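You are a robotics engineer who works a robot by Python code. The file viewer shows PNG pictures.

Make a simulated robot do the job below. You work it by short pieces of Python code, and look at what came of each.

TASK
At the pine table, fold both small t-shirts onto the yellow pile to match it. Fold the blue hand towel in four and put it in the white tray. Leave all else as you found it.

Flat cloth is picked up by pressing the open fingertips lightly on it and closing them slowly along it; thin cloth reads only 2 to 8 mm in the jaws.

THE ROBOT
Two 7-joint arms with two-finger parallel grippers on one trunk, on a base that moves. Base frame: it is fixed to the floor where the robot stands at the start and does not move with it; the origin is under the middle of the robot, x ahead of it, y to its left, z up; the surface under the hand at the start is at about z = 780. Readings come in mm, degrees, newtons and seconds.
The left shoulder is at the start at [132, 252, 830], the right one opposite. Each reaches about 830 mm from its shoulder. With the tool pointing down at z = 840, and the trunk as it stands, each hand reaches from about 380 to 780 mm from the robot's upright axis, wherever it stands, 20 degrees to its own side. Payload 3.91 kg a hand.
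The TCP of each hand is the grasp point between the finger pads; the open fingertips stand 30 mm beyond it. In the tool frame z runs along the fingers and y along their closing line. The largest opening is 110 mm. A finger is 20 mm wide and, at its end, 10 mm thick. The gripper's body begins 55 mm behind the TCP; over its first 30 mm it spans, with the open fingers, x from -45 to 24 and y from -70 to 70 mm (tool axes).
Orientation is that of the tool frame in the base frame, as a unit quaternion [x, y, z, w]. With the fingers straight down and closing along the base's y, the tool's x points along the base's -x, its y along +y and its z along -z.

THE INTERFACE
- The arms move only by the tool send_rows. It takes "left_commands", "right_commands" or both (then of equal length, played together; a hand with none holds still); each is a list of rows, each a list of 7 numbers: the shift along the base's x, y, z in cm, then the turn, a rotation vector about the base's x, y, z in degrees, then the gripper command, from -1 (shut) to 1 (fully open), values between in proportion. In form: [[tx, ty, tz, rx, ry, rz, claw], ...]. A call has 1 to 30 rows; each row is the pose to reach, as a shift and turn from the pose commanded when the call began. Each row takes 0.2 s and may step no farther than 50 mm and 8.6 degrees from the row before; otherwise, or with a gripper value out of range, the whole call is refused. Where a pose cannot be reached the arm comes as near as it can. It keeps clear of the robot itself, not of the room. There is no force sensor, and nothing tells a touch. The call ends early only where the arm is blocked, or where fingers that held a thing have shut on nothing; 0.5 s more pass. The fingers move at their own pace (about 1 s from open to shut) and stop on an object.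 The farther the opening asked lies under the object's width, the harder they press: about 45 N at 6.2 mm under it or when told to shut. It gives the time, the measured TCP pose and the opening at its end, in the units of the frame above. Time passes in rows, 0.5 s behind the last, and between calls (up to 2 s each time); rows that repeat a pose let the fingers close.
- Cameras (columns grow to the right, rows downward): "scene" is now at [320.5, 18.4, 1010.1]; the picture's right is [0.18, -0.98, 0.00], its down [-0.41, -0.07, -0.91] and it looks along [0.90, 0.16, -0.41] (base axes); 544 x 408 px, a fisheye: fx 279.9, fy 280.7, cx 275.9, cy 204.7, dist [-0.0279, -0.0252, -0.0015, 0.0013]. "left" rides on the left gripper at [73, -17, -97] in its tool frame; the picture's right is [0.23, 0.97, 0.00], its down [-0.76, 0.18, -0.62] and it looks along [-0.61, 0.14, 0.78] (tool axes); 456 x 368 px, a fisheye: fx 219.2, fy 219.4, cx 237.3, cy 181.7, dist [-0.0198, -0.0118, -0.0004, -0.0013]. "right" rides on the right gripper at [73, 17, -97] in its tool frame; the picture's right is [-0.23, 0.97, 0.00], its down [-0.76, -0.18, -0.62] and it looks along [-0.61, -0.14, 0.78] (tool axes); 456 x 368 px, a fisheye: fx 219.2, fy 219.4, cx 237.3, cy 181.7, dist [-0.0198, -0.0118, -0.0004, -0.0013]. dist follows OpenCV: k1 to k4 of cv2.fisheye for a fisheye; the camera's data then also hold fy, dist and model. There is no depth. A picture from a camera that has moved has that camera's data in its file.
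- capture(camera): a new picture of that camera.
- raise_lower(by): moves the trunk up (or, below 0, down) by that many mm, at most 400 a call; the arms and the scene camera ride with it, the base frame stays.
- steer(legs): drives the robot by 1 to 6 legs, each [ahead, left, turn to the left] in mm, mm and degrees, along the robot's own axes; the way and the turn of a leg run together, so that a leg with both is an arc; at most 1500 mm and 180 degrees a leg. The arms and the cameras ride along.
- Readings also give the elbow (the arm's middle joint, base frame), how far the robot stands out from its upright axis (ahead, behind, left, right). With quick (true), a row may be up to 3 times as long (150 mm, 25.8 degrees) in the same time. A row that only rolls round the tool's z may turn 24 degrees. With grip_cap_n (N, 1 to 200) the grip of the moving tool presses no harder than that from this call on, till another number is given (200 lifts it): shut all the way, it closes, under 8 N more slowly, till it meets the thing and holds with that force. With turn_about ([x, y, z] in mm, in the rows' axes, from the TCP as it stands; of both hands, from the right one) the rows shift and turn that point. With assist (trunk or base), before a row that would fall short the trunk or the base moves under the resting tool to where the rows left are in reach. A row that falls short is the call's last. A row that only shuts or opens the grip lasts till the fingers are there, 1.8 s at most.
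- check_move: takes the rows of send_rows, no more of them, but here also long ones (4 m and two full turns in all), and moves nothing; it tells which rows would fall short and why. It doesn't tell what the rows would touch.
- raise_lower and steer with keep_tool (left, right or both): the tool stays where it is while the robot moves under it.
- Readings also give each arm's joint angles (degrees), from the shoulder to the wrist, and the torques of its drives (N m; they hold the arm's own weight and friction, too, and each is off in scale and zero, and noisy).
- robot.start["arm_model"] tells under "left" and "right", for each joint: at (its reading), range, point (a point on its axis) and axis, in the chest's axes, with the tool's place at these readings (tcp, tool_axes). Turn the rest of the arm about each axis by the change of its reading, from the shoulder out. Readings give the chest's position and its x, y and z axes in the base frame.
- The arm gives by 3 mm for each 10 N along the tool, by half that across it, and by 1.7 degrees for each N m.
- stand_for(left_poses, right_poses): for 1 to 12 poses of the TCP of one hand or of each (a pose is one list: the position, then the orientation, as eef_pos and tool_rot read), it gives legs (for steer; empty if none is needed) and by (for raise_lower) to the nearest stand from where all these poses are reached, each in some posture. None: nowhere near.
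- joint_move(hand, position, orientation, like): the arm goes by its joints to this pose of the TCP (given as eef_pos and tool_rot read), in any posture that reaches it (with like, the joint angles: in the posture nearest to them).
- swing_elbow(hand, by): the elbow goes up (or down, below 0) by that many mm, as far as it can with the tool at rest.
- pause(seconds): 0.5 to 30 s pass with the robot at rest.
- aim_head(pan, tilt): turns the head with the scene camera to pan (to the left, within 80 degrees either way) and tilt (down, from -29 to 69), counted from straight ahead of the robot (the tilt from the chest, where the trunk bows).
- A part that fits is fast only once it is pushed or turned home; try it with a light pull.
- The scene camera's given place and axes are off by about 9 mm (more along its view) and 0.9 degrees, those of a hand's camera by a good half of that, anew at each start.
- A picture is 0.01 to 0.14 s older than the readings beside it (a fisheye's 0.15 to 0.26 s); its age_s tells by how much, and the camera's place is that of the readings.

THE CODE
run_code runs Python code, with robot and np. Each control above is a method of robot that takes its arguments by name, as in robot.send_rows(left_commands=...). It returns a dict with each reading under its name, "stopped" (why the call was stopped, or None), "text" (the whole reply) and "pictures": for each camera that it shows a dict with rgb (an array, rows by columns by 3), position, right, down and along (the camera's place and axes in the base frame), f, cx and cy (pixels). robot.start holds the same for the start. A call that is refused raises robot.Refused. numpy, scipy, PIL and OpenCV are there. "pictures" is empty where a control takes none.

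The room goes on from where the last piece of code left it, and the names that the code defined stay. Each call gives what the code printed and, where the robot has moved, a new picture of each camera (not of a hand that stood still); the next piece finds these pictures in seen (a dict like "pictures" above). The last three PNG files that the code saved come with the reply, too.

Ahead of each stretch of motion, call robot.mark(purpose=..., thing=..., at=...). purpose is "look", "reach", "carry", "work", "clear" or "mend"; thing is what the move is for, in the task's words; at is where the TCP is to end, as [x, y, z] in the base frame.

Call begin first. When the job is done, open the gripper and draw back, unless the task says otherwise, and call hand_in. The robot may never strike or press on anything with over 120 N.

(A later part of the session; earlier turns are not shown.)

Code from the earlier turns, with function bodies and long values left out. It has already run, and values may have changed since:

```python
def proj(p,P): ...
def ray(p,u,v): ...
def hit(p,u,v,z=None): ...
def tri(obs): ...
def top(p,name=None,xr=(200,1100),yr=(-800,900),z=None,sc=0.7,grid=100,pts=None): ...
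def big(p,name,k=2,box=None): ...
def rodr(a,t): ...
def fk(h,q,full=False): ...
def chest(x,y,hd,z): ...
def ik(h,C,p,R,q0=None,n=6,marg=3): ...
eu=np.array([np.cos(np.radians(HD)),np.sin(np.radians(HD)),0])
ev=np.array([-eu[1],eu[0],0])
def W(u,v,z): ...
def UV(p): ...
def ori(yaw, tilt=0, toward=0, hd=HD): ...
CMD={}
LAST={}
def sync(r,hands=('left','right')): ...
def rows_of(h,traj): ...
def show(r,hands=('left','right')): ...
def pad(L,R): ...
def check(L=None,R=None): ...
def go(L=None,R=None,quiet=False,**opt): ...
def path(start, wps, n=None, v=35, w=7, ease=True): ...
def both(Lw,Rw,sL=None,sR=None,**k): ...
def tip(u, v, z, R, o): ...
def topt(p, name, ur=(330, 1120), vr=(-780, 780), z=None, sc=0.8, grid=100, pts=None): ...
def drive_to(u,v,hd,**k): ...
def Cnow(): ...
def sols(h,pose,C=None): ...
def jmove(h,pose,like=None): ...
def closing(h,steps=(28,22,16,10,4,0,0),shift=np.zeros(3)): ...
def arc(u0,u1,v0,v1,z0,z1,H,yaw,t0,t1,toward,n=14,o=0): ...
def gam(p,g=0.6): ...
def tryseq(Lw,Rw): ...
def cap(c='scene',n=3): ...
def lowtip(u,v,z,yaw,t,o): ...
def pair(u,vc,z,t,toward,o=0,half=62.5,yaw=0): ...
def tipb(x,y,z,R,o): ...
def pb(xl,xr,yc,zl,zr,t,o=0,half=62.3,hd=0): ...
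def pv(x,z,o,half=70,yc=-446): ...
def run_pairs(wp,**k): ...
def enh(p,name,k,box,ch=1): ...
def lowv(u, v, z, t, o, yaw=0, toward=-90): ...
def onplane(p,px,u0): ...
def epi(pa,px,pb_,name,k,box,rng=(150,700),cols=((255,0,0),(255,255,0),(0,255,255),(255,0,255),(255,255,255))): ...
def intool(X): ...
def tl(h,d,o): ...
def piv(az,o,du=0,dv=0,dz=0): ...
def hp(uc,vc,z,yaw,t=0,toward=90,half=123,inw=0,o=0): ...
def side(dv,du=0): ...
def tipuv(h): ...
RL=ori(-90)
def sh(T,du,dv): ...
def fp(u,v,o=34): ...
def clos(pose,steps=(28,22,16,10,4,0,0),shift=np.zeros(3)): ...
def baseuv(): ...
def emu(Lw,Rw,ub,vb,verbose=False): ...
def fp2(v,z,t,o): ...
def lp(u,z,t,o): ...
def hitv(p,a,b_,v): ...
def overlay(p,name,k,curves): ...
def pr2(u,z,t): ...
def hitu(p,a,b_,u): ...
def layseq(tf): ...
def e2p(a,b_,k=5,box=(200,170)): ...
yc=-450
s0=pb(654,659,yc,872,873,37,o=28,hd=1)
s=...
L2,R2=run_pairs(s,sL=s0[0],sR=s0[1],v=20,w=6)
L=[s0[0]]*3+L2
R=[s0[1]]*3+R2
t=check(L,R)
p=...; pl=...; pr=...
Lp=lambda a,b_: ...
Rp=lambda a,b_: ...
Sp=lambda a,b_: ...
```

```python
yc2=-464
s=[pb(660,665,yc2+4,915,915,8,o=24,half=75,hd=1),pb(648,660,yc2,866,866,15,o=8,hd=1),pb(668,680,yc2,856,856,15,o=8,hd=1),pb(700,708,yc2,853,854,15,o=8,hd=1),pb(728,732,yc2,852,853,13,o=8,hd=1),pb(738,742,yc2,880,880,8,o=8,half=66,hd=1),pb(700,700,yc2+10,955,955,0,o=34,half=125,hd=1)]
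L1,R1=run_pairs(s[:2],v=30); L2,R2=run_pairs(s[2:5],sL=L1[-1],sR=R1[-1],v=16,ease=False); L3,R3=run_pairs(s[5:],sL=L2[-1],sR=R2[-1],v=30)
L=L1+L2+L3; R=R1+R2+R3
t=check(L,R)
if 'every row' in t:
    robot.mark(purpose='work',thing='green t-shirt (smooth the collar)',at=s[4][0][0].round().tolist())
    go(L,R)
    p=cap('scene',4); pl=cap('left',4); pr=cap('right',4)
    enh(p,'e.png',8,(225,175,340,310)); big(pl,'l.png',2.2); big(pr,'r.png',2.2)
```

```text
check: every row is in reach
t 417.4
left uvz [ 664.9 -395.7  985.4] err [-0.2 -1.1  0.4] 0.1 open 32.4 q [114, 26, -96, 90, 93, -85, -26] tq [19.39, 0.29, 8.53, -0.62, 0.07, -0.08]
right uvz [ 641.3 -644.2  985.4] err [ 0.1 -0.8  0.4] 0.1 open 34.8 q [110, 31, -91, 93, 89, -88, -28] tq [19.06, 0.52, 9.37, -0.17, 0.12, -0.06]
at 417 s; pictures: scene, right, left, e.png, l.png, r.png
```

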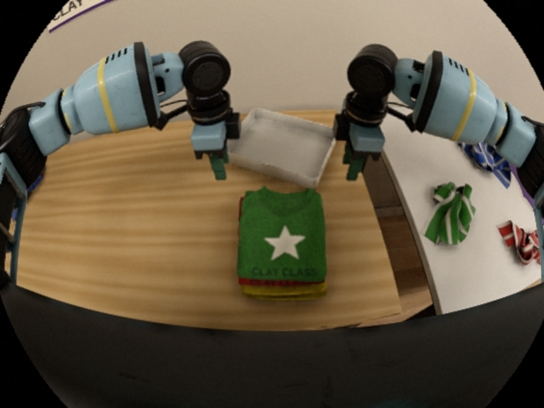

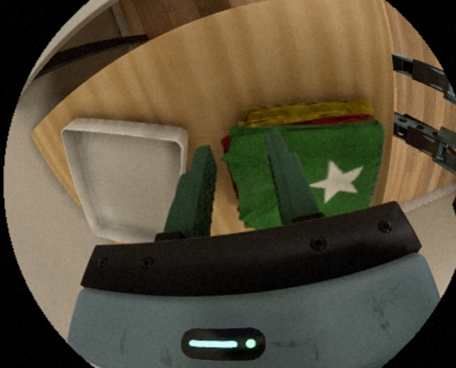

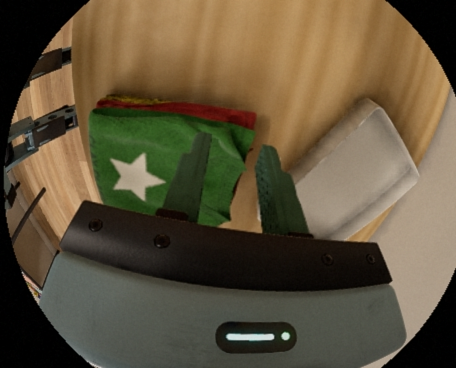

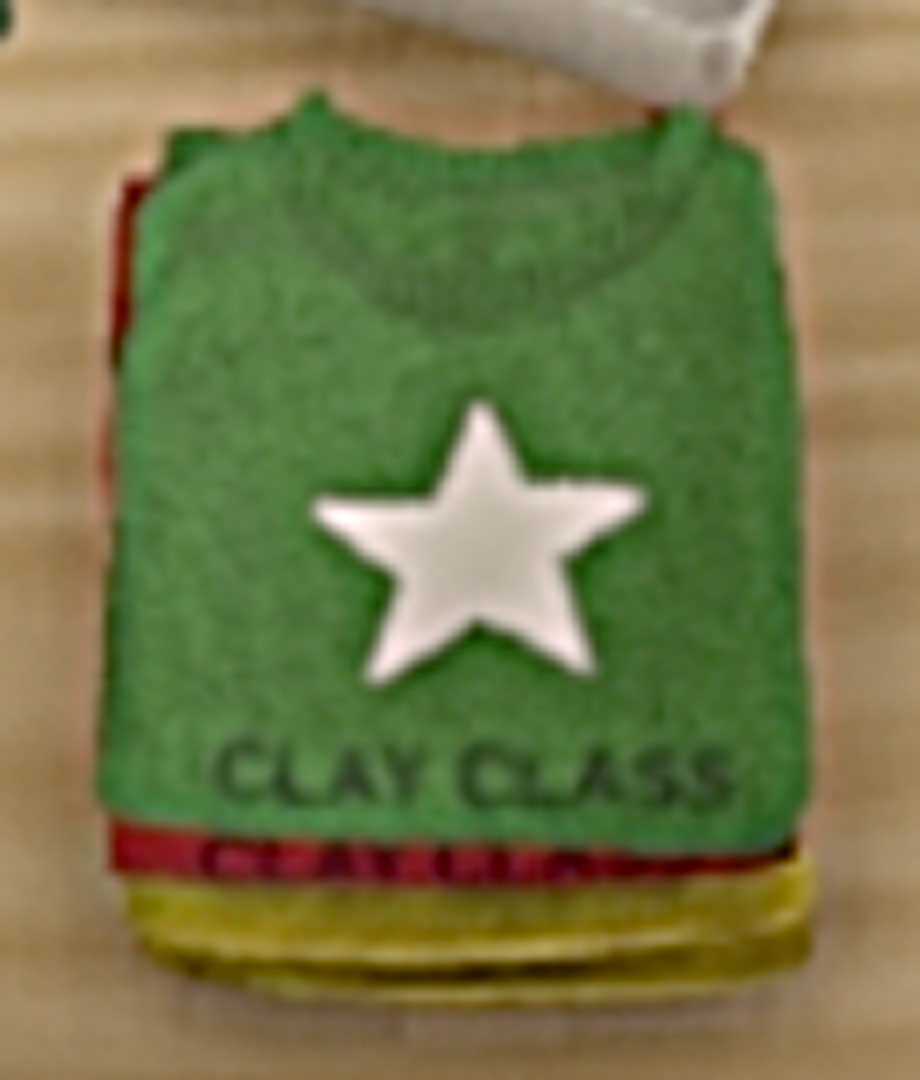

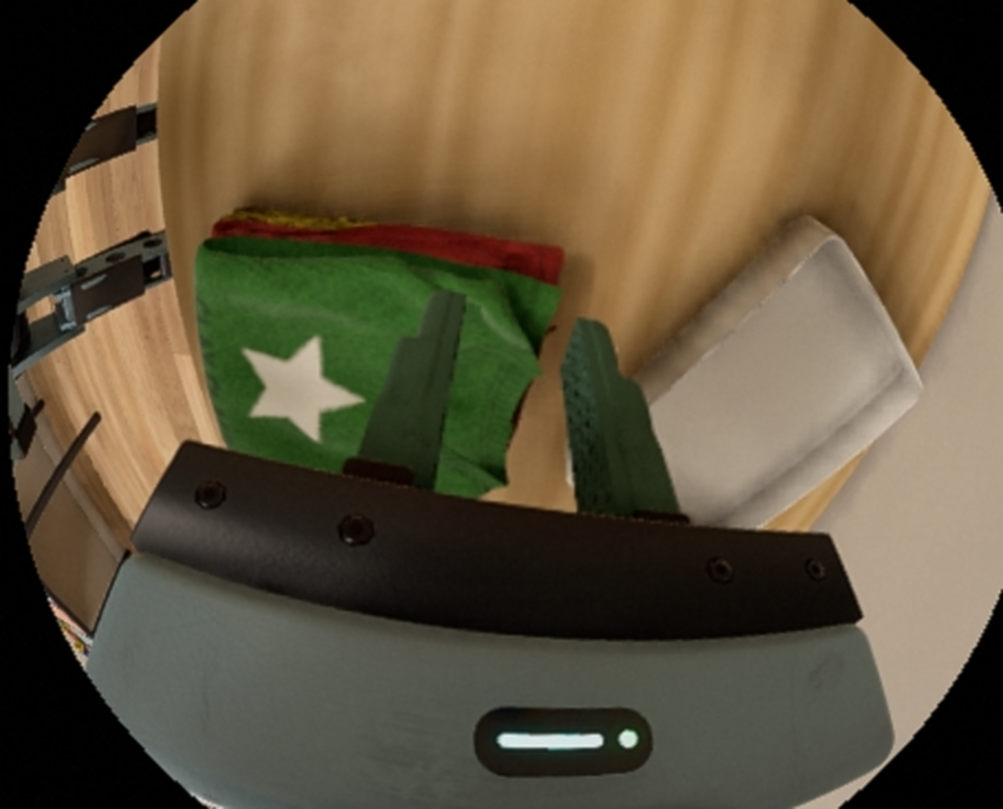

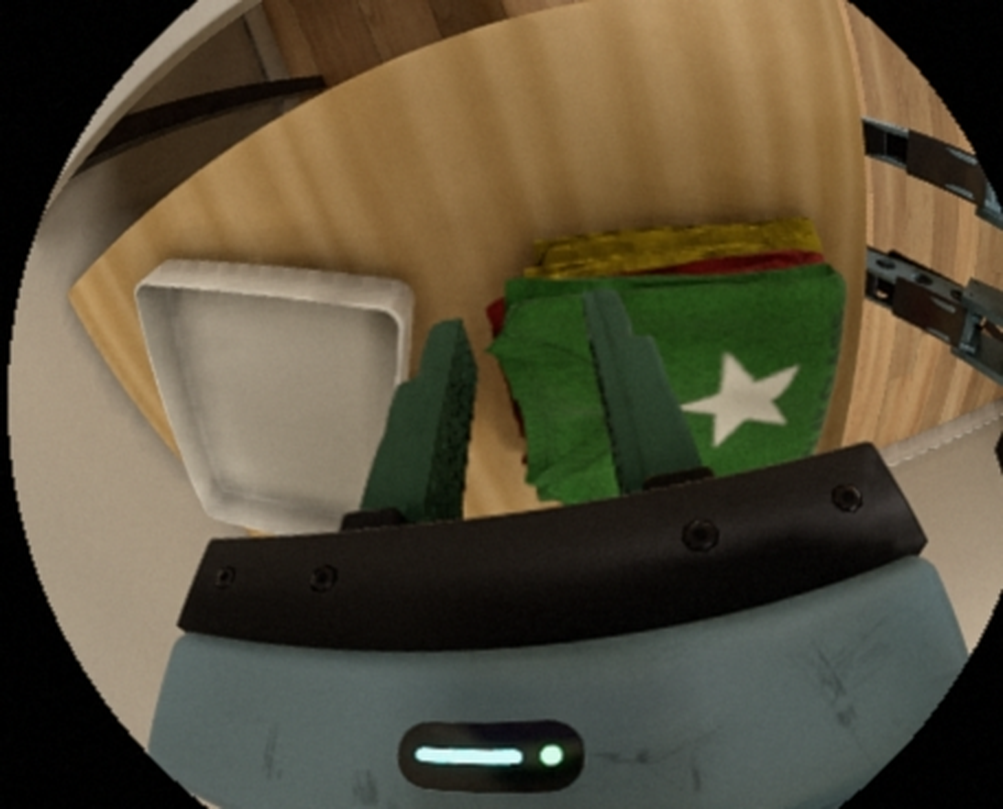

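```python
top(p,'top.png',xr=(720,1140),yr=(-720,-240),z=828,sc=2,grid=50)
top(pl,'tl.png',xr=(720,1140),yr=(-720,-240),z=828,sc=2,grid=50)
top(pr,'tr.png',xr=(720,1140),yr=(-720,-240),z=828,sc=2,grid=50)
p_tray=p; print(LAST['robot x, y, heading'])
```

```text
[177.0, -446.7, 0.5]
at 417 s; pictures: top.png, tl.png, tr.png
```

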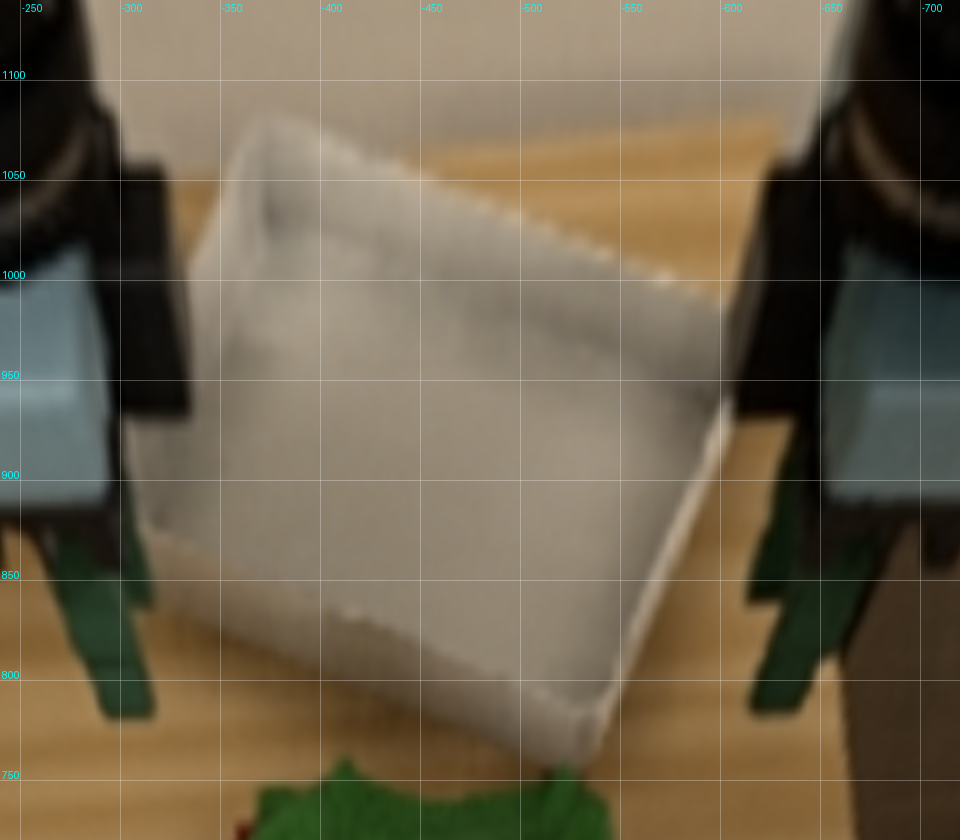

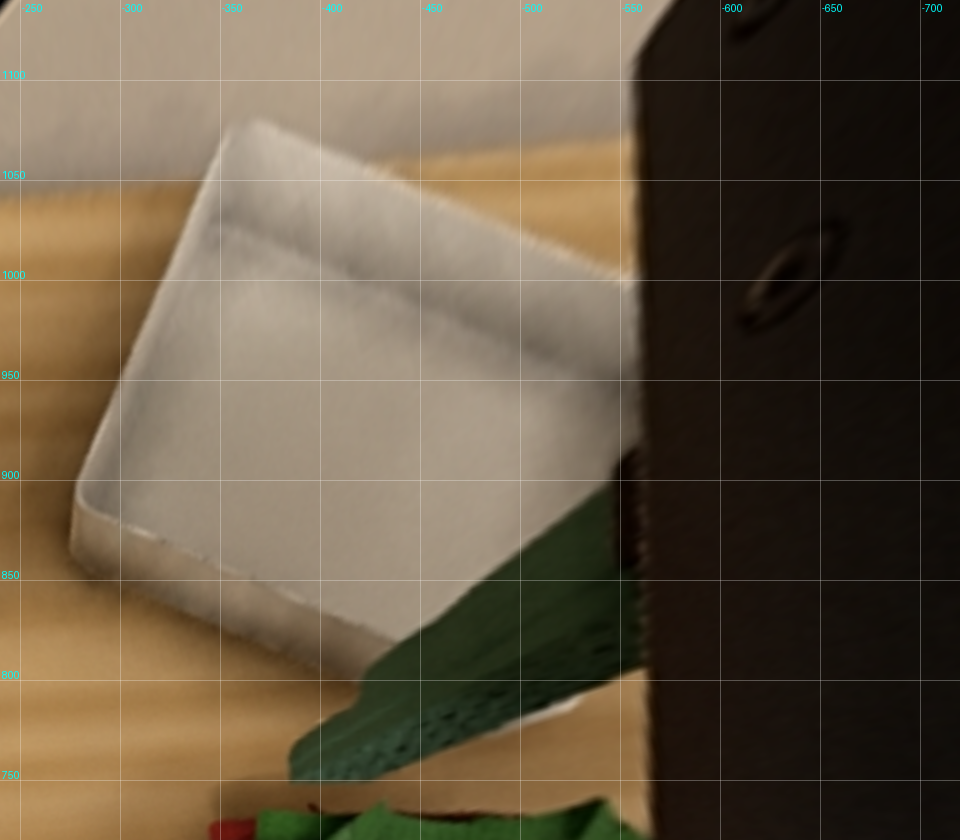

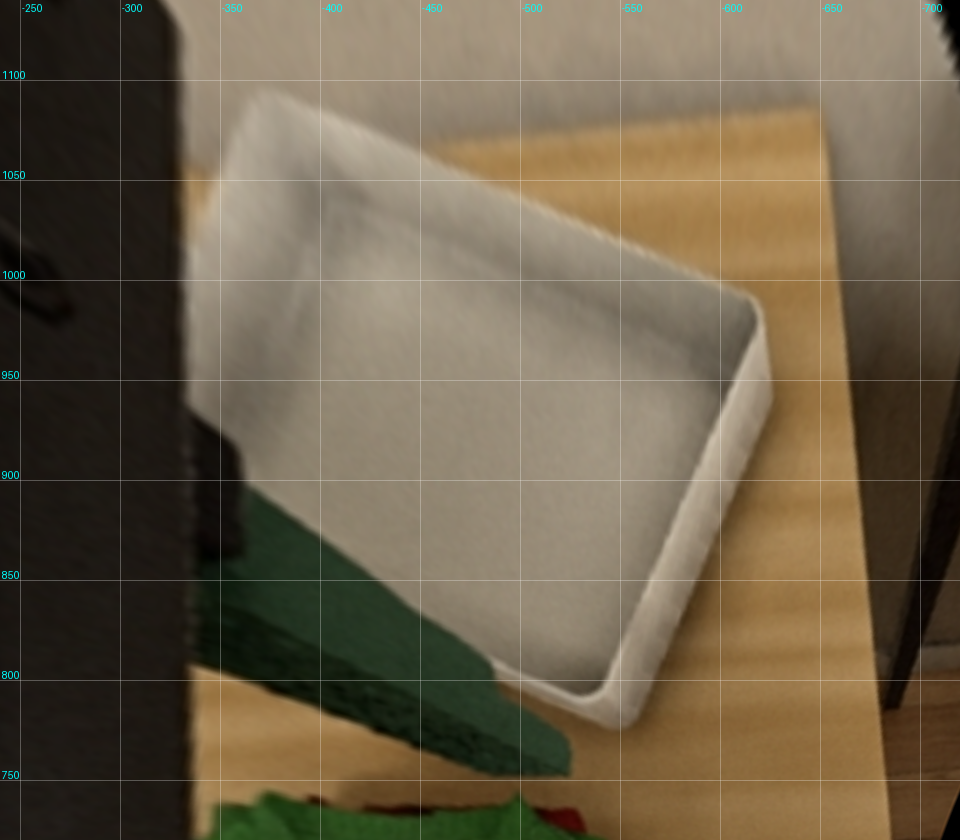

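```python
TRAY=dict(c=np.array([936,-450.]),az=-22,L=285,Wd=218)
print(LAST['stands out'],UV(LAST['left_elbow']),UV(LAST['right_elbow']),baseuv())
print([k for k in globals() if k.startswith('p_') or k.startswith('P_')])
enh(p,'e.png',8,(0,130,90,240))
```

```text
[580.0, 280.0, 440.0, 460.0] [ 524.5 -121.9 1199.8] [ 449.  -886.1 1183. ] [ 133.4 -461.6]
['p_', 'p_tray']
at 417 s; pictures: e.png
```

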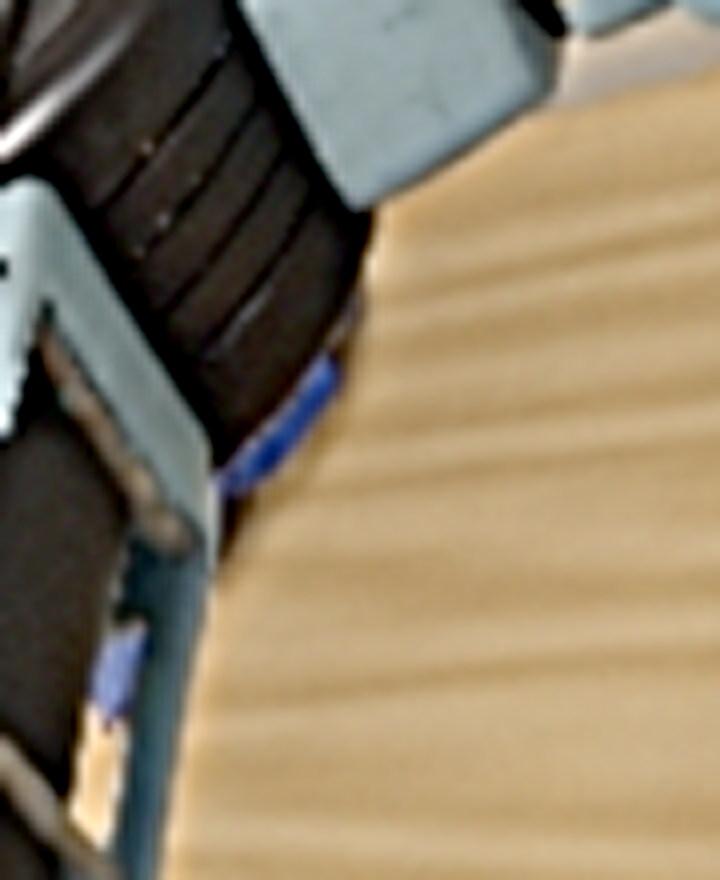

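```python
robot.mark(purpose='reach',thing='blue hand towel (near corner)',at=W(725,490,810).round().tolist())
drive_to(190,130,5.5)
print(tipuv('left'),tipuv('right'),LAST['stands out'])
p=cap('scene',6); pl=cap('left',4)
big(p,'sc.png',2); big(pl,'l.png',2.2)
```

```text
stopped None base uv [183.7 128.3] heading 5.8 t 422.9
[709.7 247.3 955.3] [709.2  -2.9 955.5] [580.0, 280.0, 440.0, 460.0]
at 423 s; pictures: scene, right, left, sc.png, l.png
```

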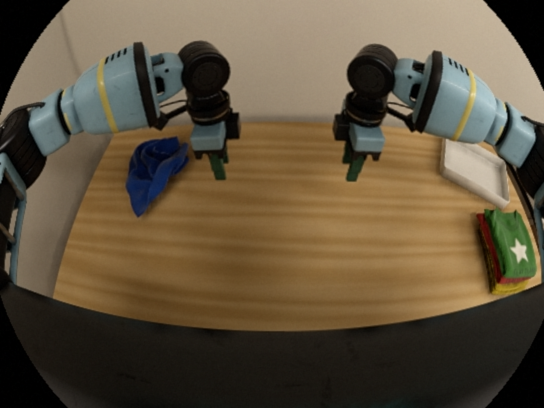

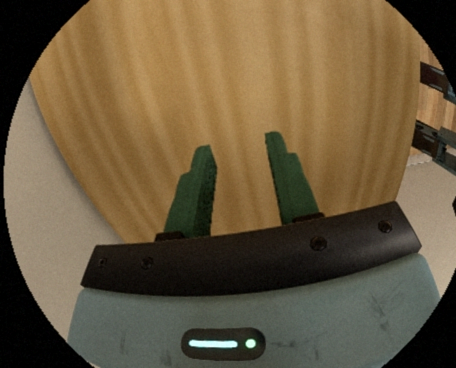

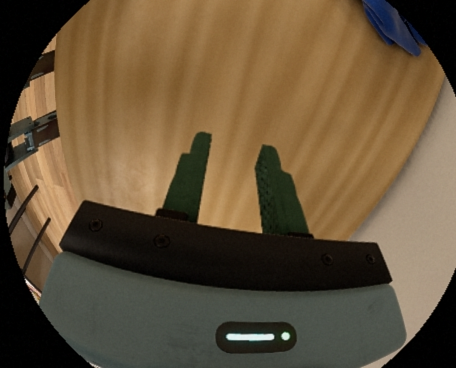

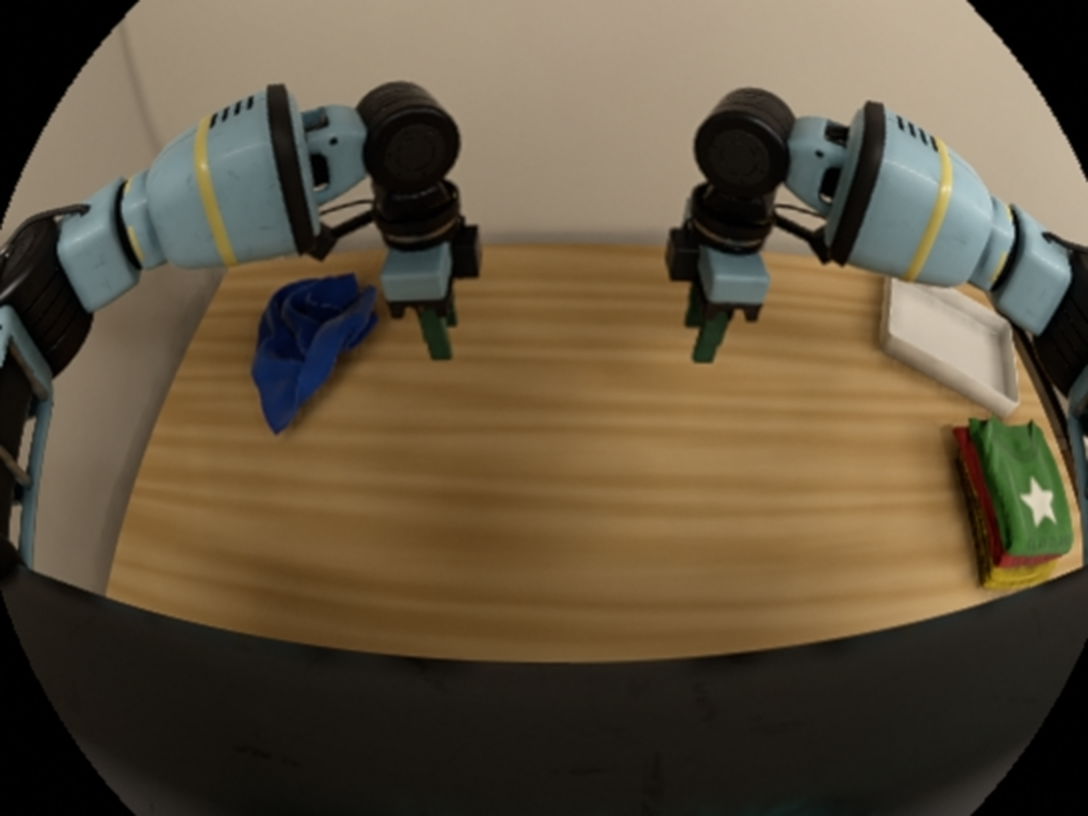

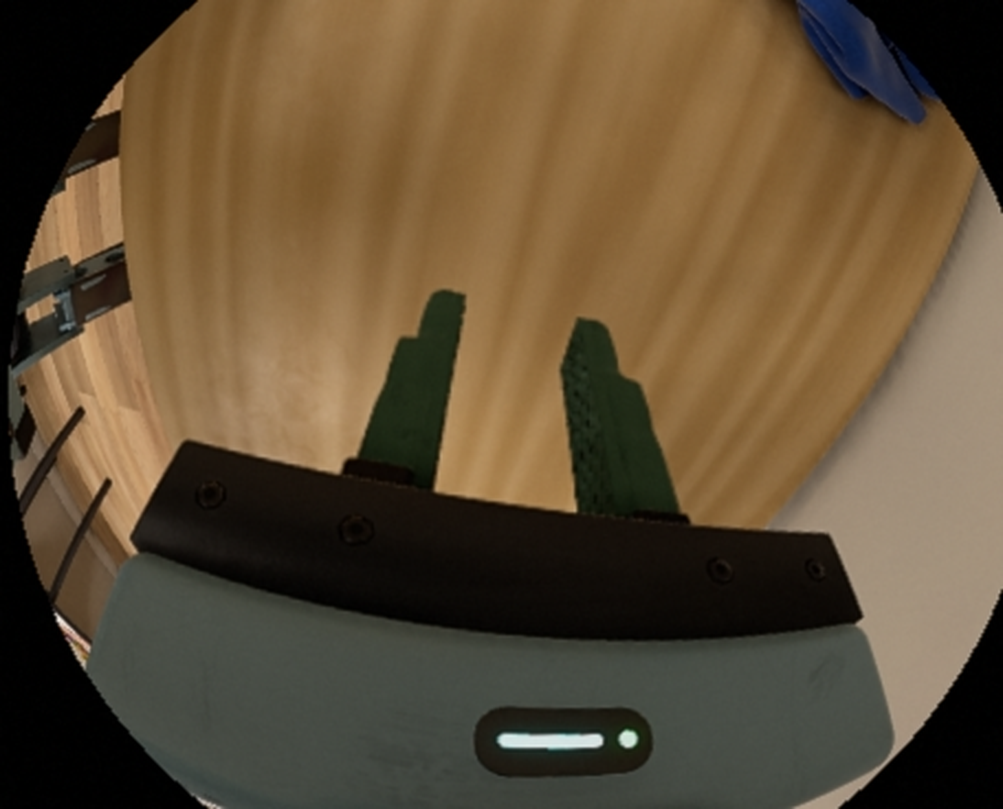

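```python
p=cap('scene',12)
enh(p,'e.png',11,(115,125,200,225))
topt(p,'top.png',(650,1100),(330,680),785,2.4,50)
```

```text
at 423 s; pictures: e.png, top.png
```

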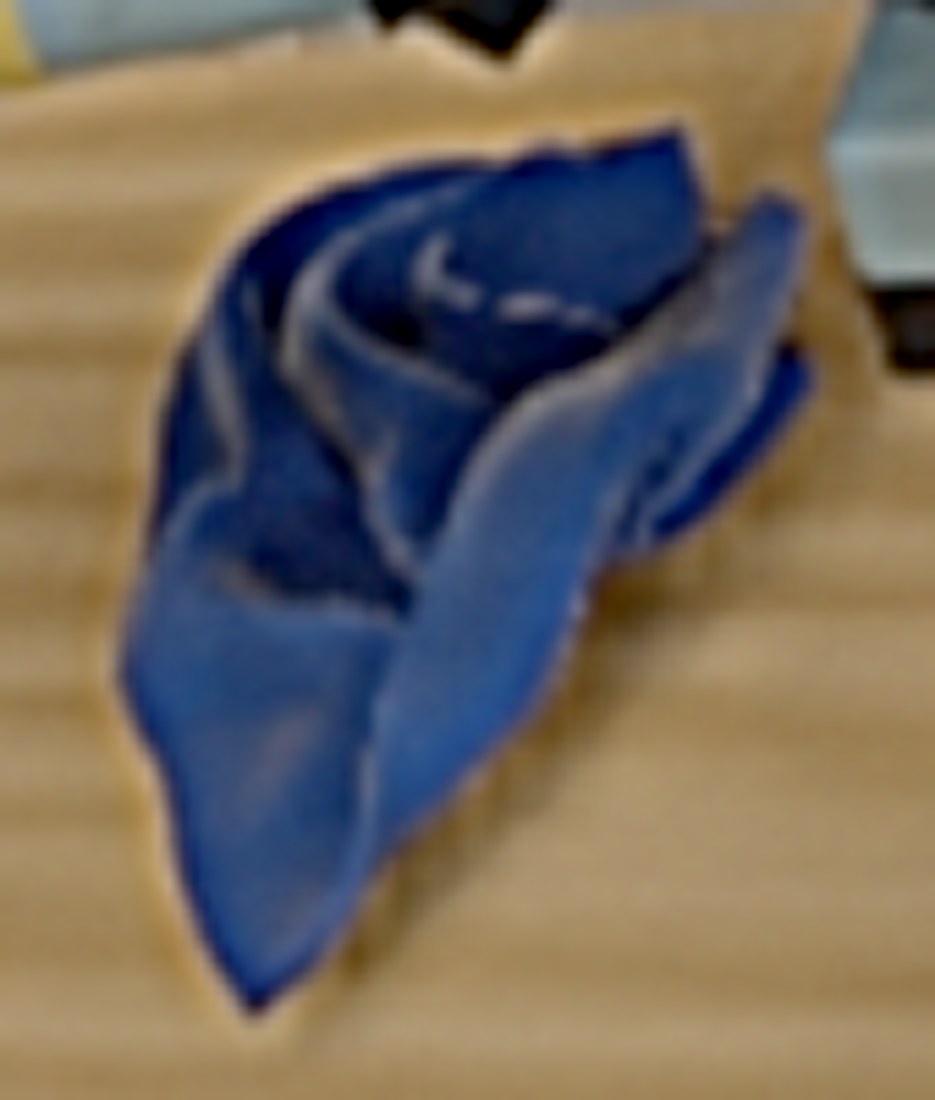

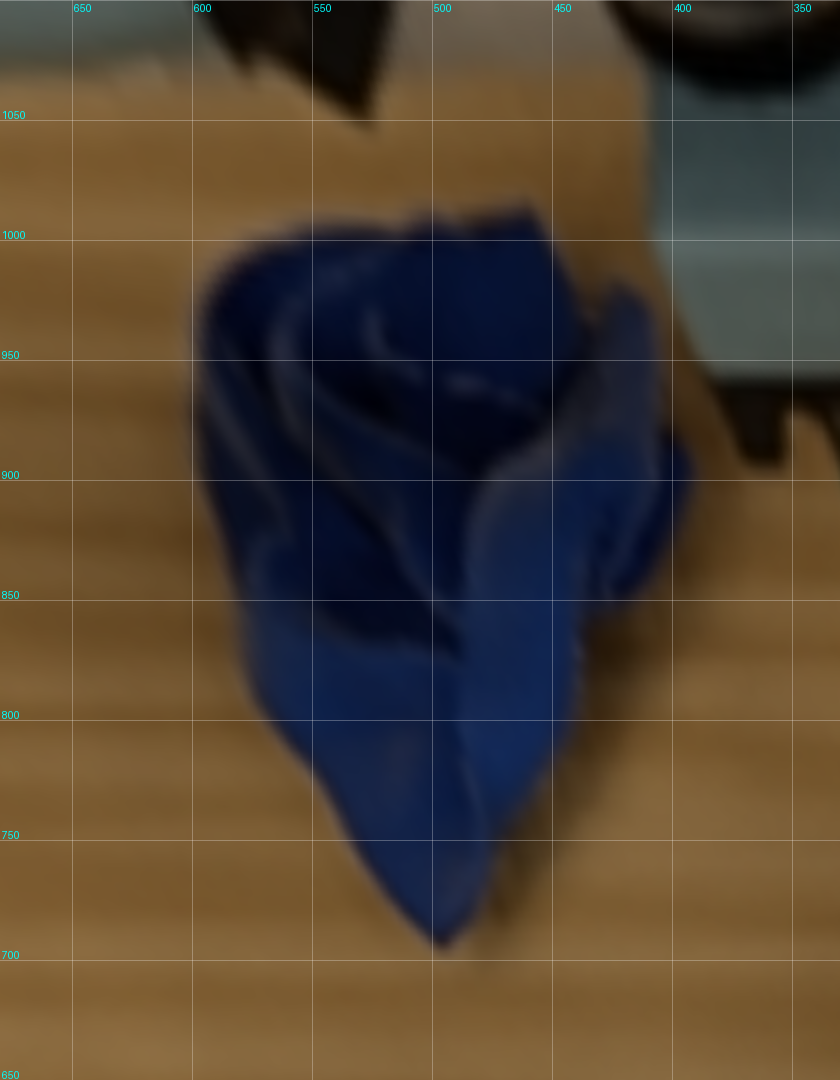

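```python
L=path(CMD['left'],[tip(740,400,945,RL,34),tip(745,490,905,RL,34)])
t=check(L,None)
if 'every row' in t:
    go(L,None); print(LAST['stands out'],UV(LAST['left_elbow']))
    pl=cap('left',8); enh(pl,'el.png',4,(170,0,456,270)); topt(pl,'tl.png',(650,1100),(330,680),785,2.4,50)
```

```text
check: every row is in reach
t 425.3
left uvz [745.6 489.6 934.8] err [ 0.6 -0.3 -0.2] 0.2 open 32.4 q [110, 50, -98, 81, 91, -80, -59] tq [18.0, -0.08, 8.17, -0.46, -0.01, -0.08]
[620.0, 280.0, 560.0, 460.0] [ 470.5  618.6 1176.1]
at 425 s; pictures: scene, left, el.png, tl.png
```

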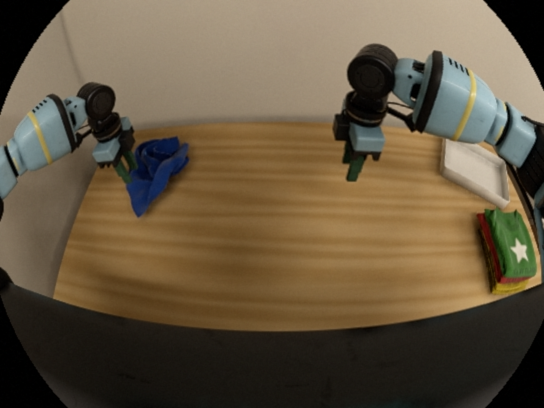

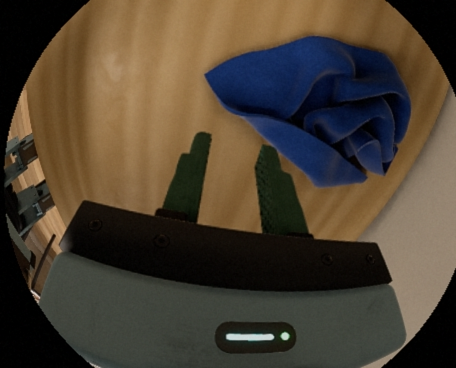

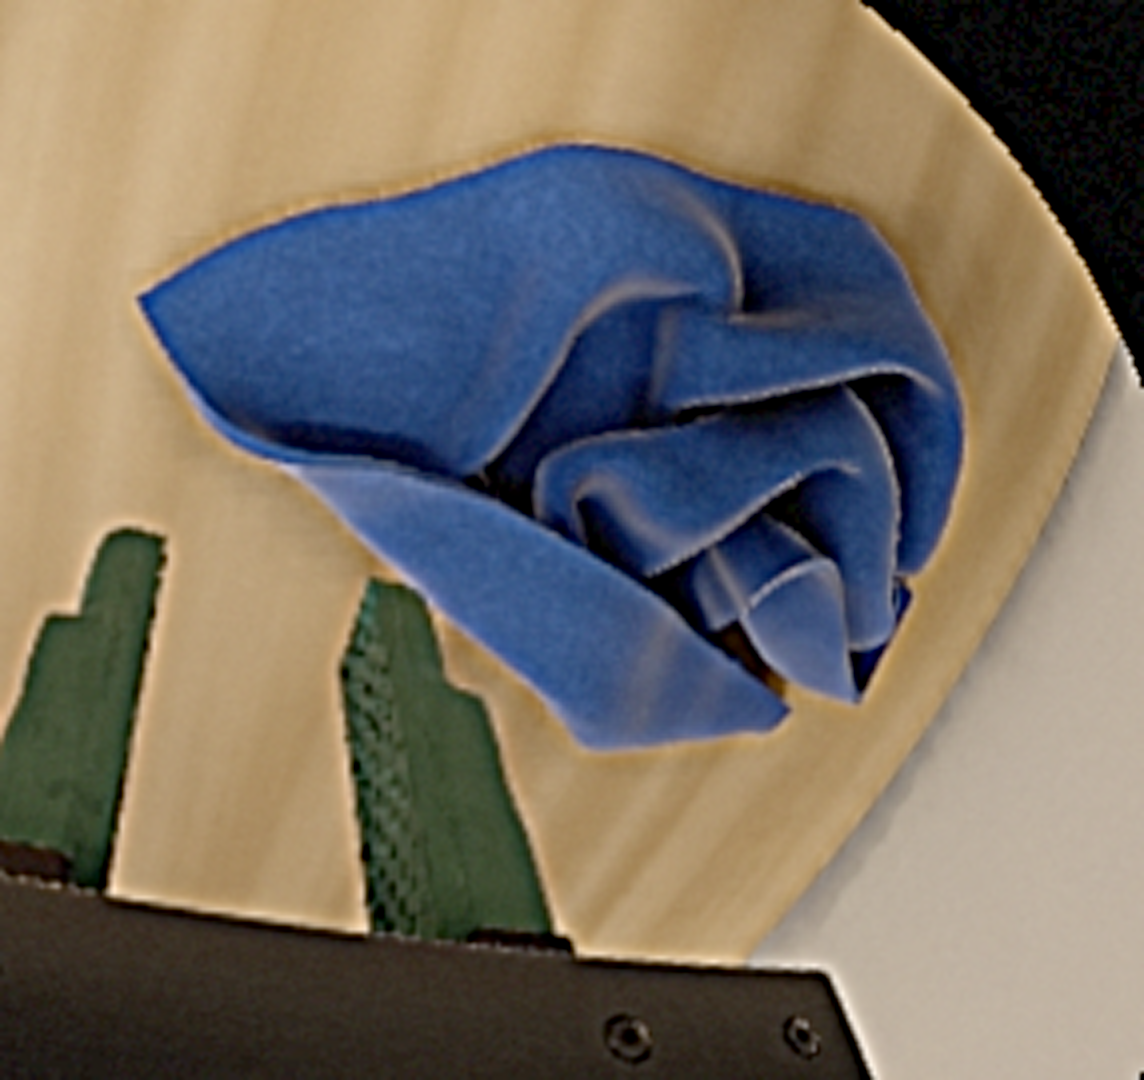

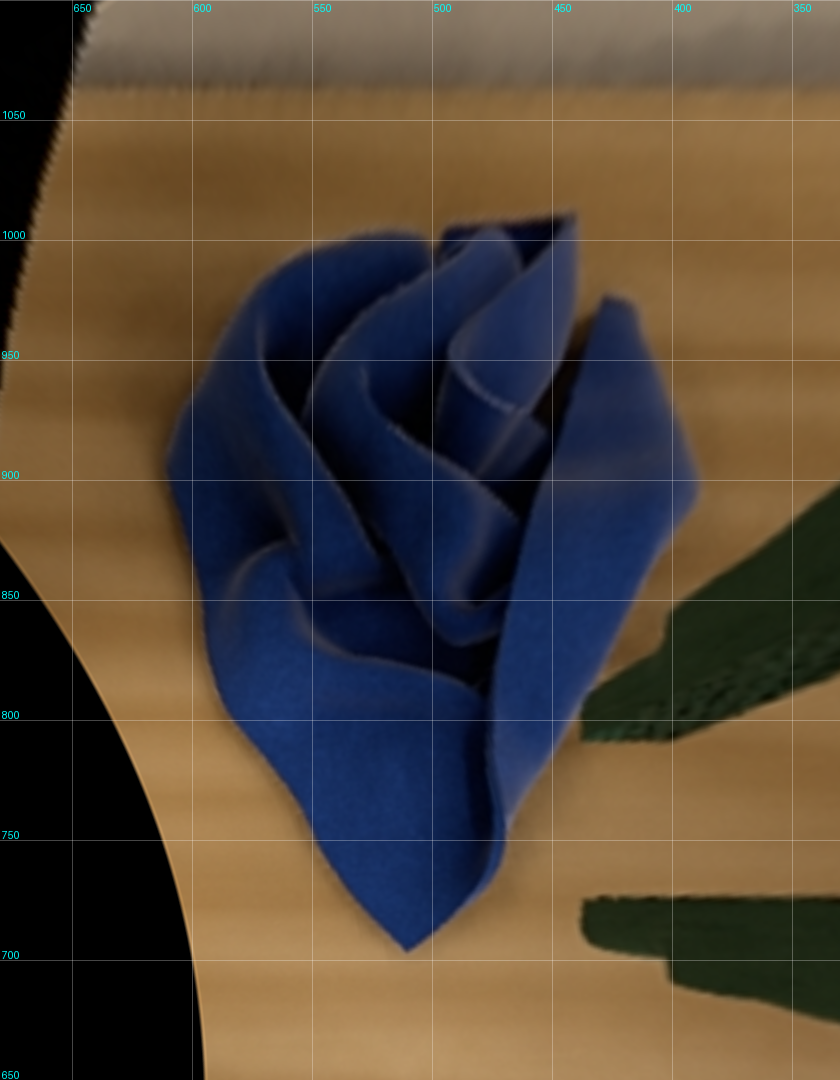

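```python
RA=ori(-47)
L=path(CMD['left'],[tip(730,507,860,ori(-58),34),tip(726,510,825,RA,34)],w=8)
t=check(L+[tip(726,510,779,RA,34)],None)
def fpy(u,v,yaw,o=34):
    a=np.radians(yaw+90); c=np.array([np.cos(a),np.sin(a)]); n=np.array([-c[1],c[0]])
    return [tuple(np.array([u,v])+c*s+n*w) for s in (-o/2-10,-o/2,o/2,o/2+10) for w in (-10,10)]
if 'every row' in t:
    go(L,None); print(LAST['stands out'])
    pl2=cap('left',6); topt(pl2,'tl.png',(660,840),(420,600),782,4,20,pts=fpy(726,510,-47)); enh(pl2,'el.png',3,(100,0,456,270))
    X,e=tri([(pl,137/4+170-.5,297/4-.5),(p,253/11+115-.5,1017/11+125-.5)]); print(UV(X),e)
```

```text
check: every row is in reach
t 427.3
left uvz [726.9 508.6 855.2] err [ 1.  -1.3  0.2] 0.0 open 32.4 q [101, 51, -100, 80, 87, -72, -17] tq [17.13, 1.58, 7.87, -0.1, 0.15, -0.16]
[600.0, 280.0, 560.0, 460.0]
[706.3 505.5 775.5] [5.3, 5.3]
at 427 s; pictures: scene, left, tl.png, el.png
```

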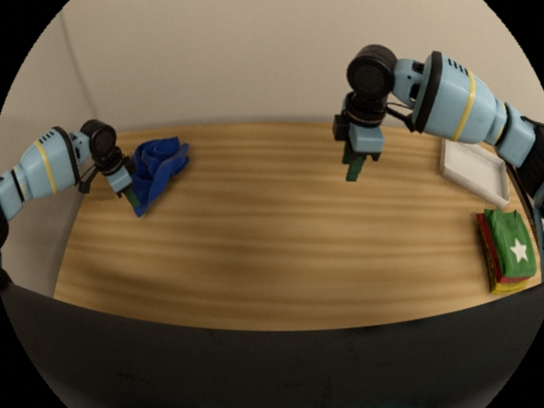

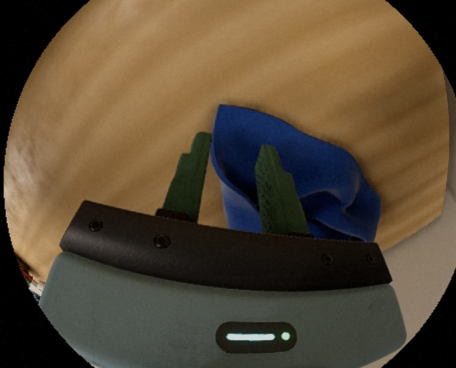

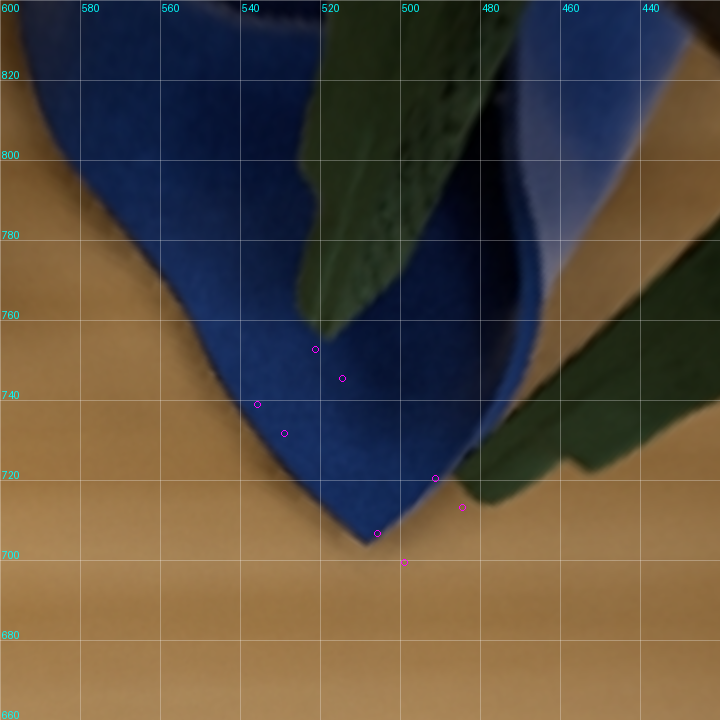

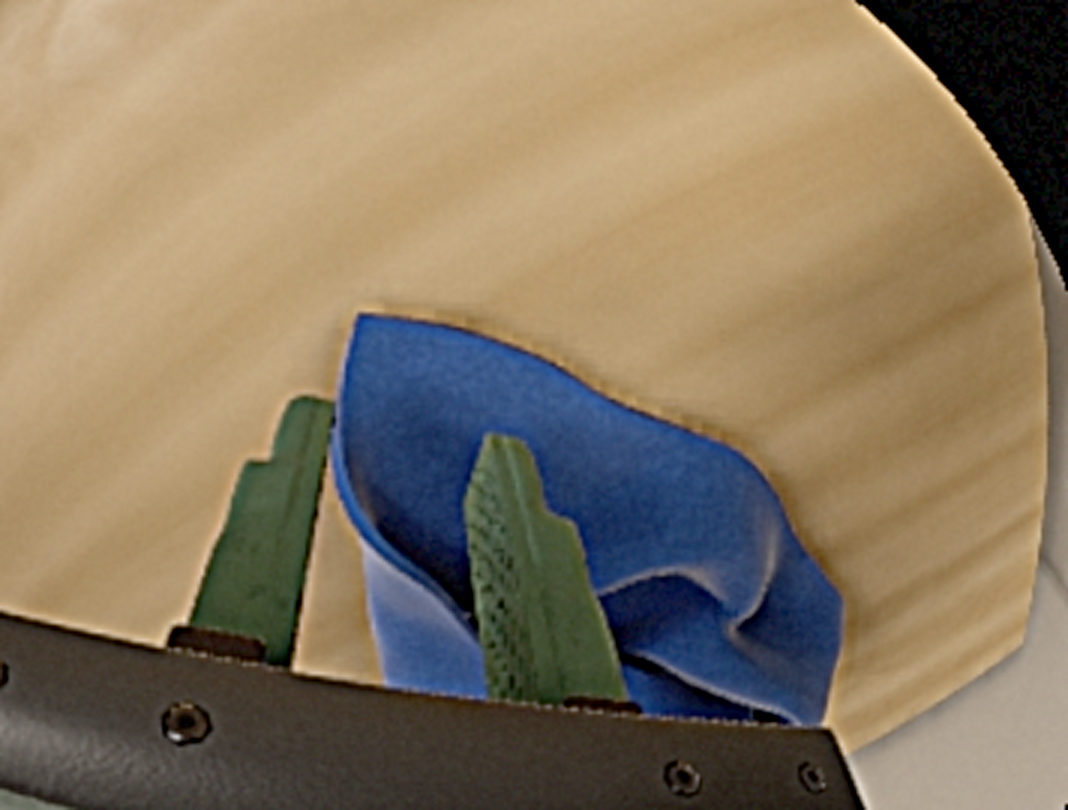

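```python
L=path(CMD['left'],[tip(726.5,506.5,779,RA,34)],n=4)
dA=np.cos(np.radians(43))*eu+np.sin(np.radians(43))*ev
L+=clos(L[-1],shift=7*dA)
r=go(L,None)
pl2=cap('left',4); enh(pl2,'el.png',3,(100,0,456,270))
```

```text
t 429.9
left uvz [732.7 508.7 813.9] err [ 1.4 -2.4  4.9] 0.2 open 4.0 q [96, 48, -100, 74, 86, -68, -20] tq [13.75, 2.55, 4.86, -0.68, -0.31, 0.38]
at 430 s; pictures: scene, left, el.png
```

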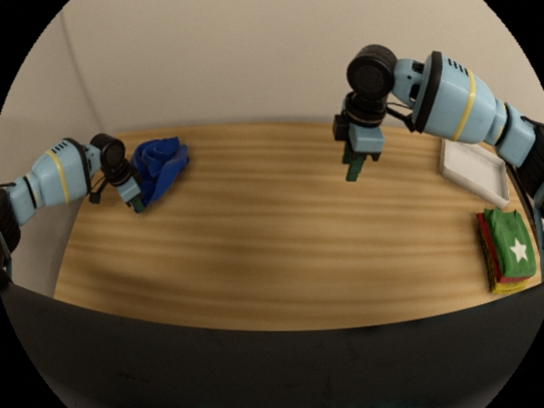

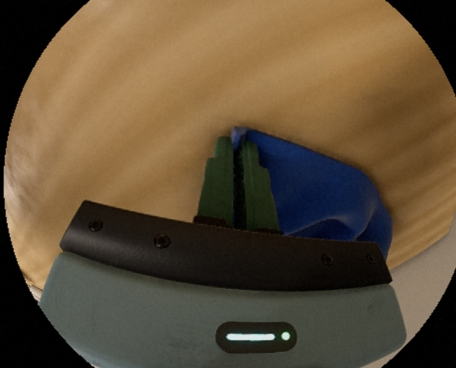

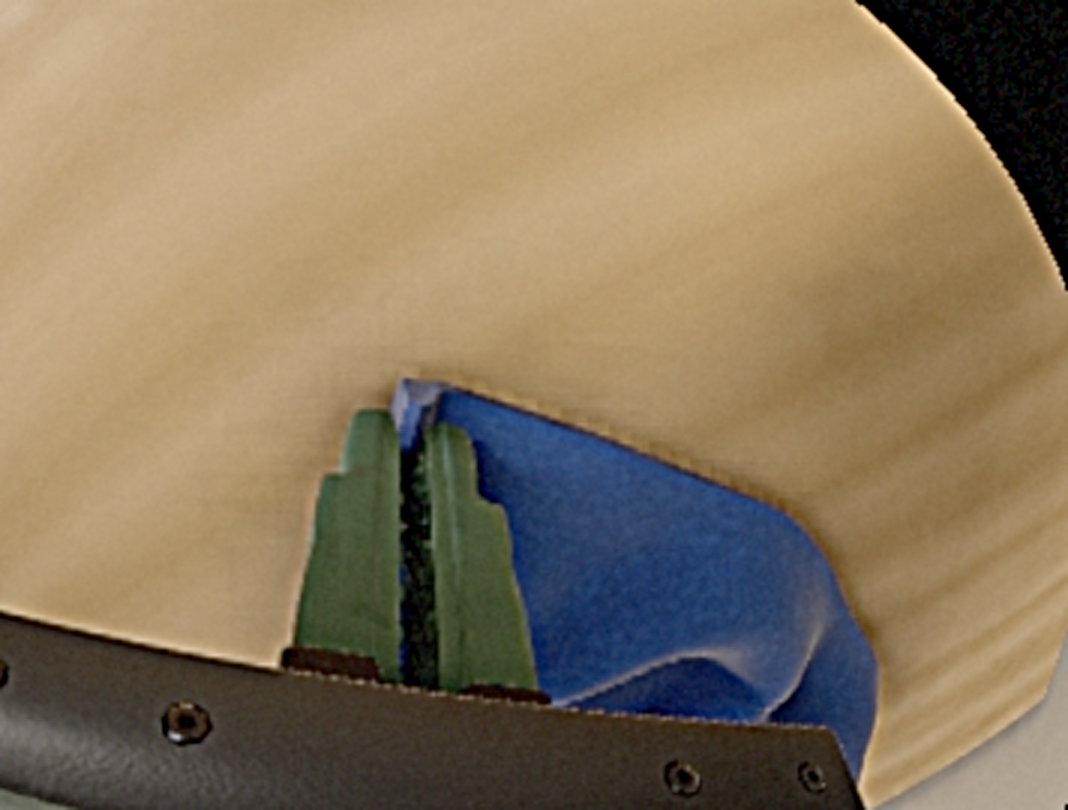

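```python
Lw=[tip(728,495,802,RA,0),tip(712,380,802,ori(-35),0),tip(660,245,802,ori(-30),0),tip(565,180,802,ori(-38),0),tip(465,175,802,RA,0)]
L=path(CMD['left'],Lw,v=32)
t=check(L,None)
if 'every row' in t:
    robot.mark(purpose='carry',thing='blue hand towel (to the middle of the table)',at=L[-1][0].round().tolist())
    go(L,None)
    p=cap('scene',8); pl=cap('left',6); pr=cap('right',6)
    topt(p,'top.png',(400,1000),(-50,550),785,1.8,50); enh(pl,'el.png',3,(100,0,456,270)); enh(pr,'er.png',3,(50,60,400,300))
```

```text
check: every row is in reach
t 434.4
left uvz [465.3 174.1 832.1] err [ 0.4 -0.9  0.1] 0.2 open 3.6 q [95, 19, -109, 124, 64, -80, 63] tq [13.89, -0.52, 6.43, 2.84, 0.22, 0.06]
at 434 s; pictures: scene, left, top.png, el.png, er.png
```

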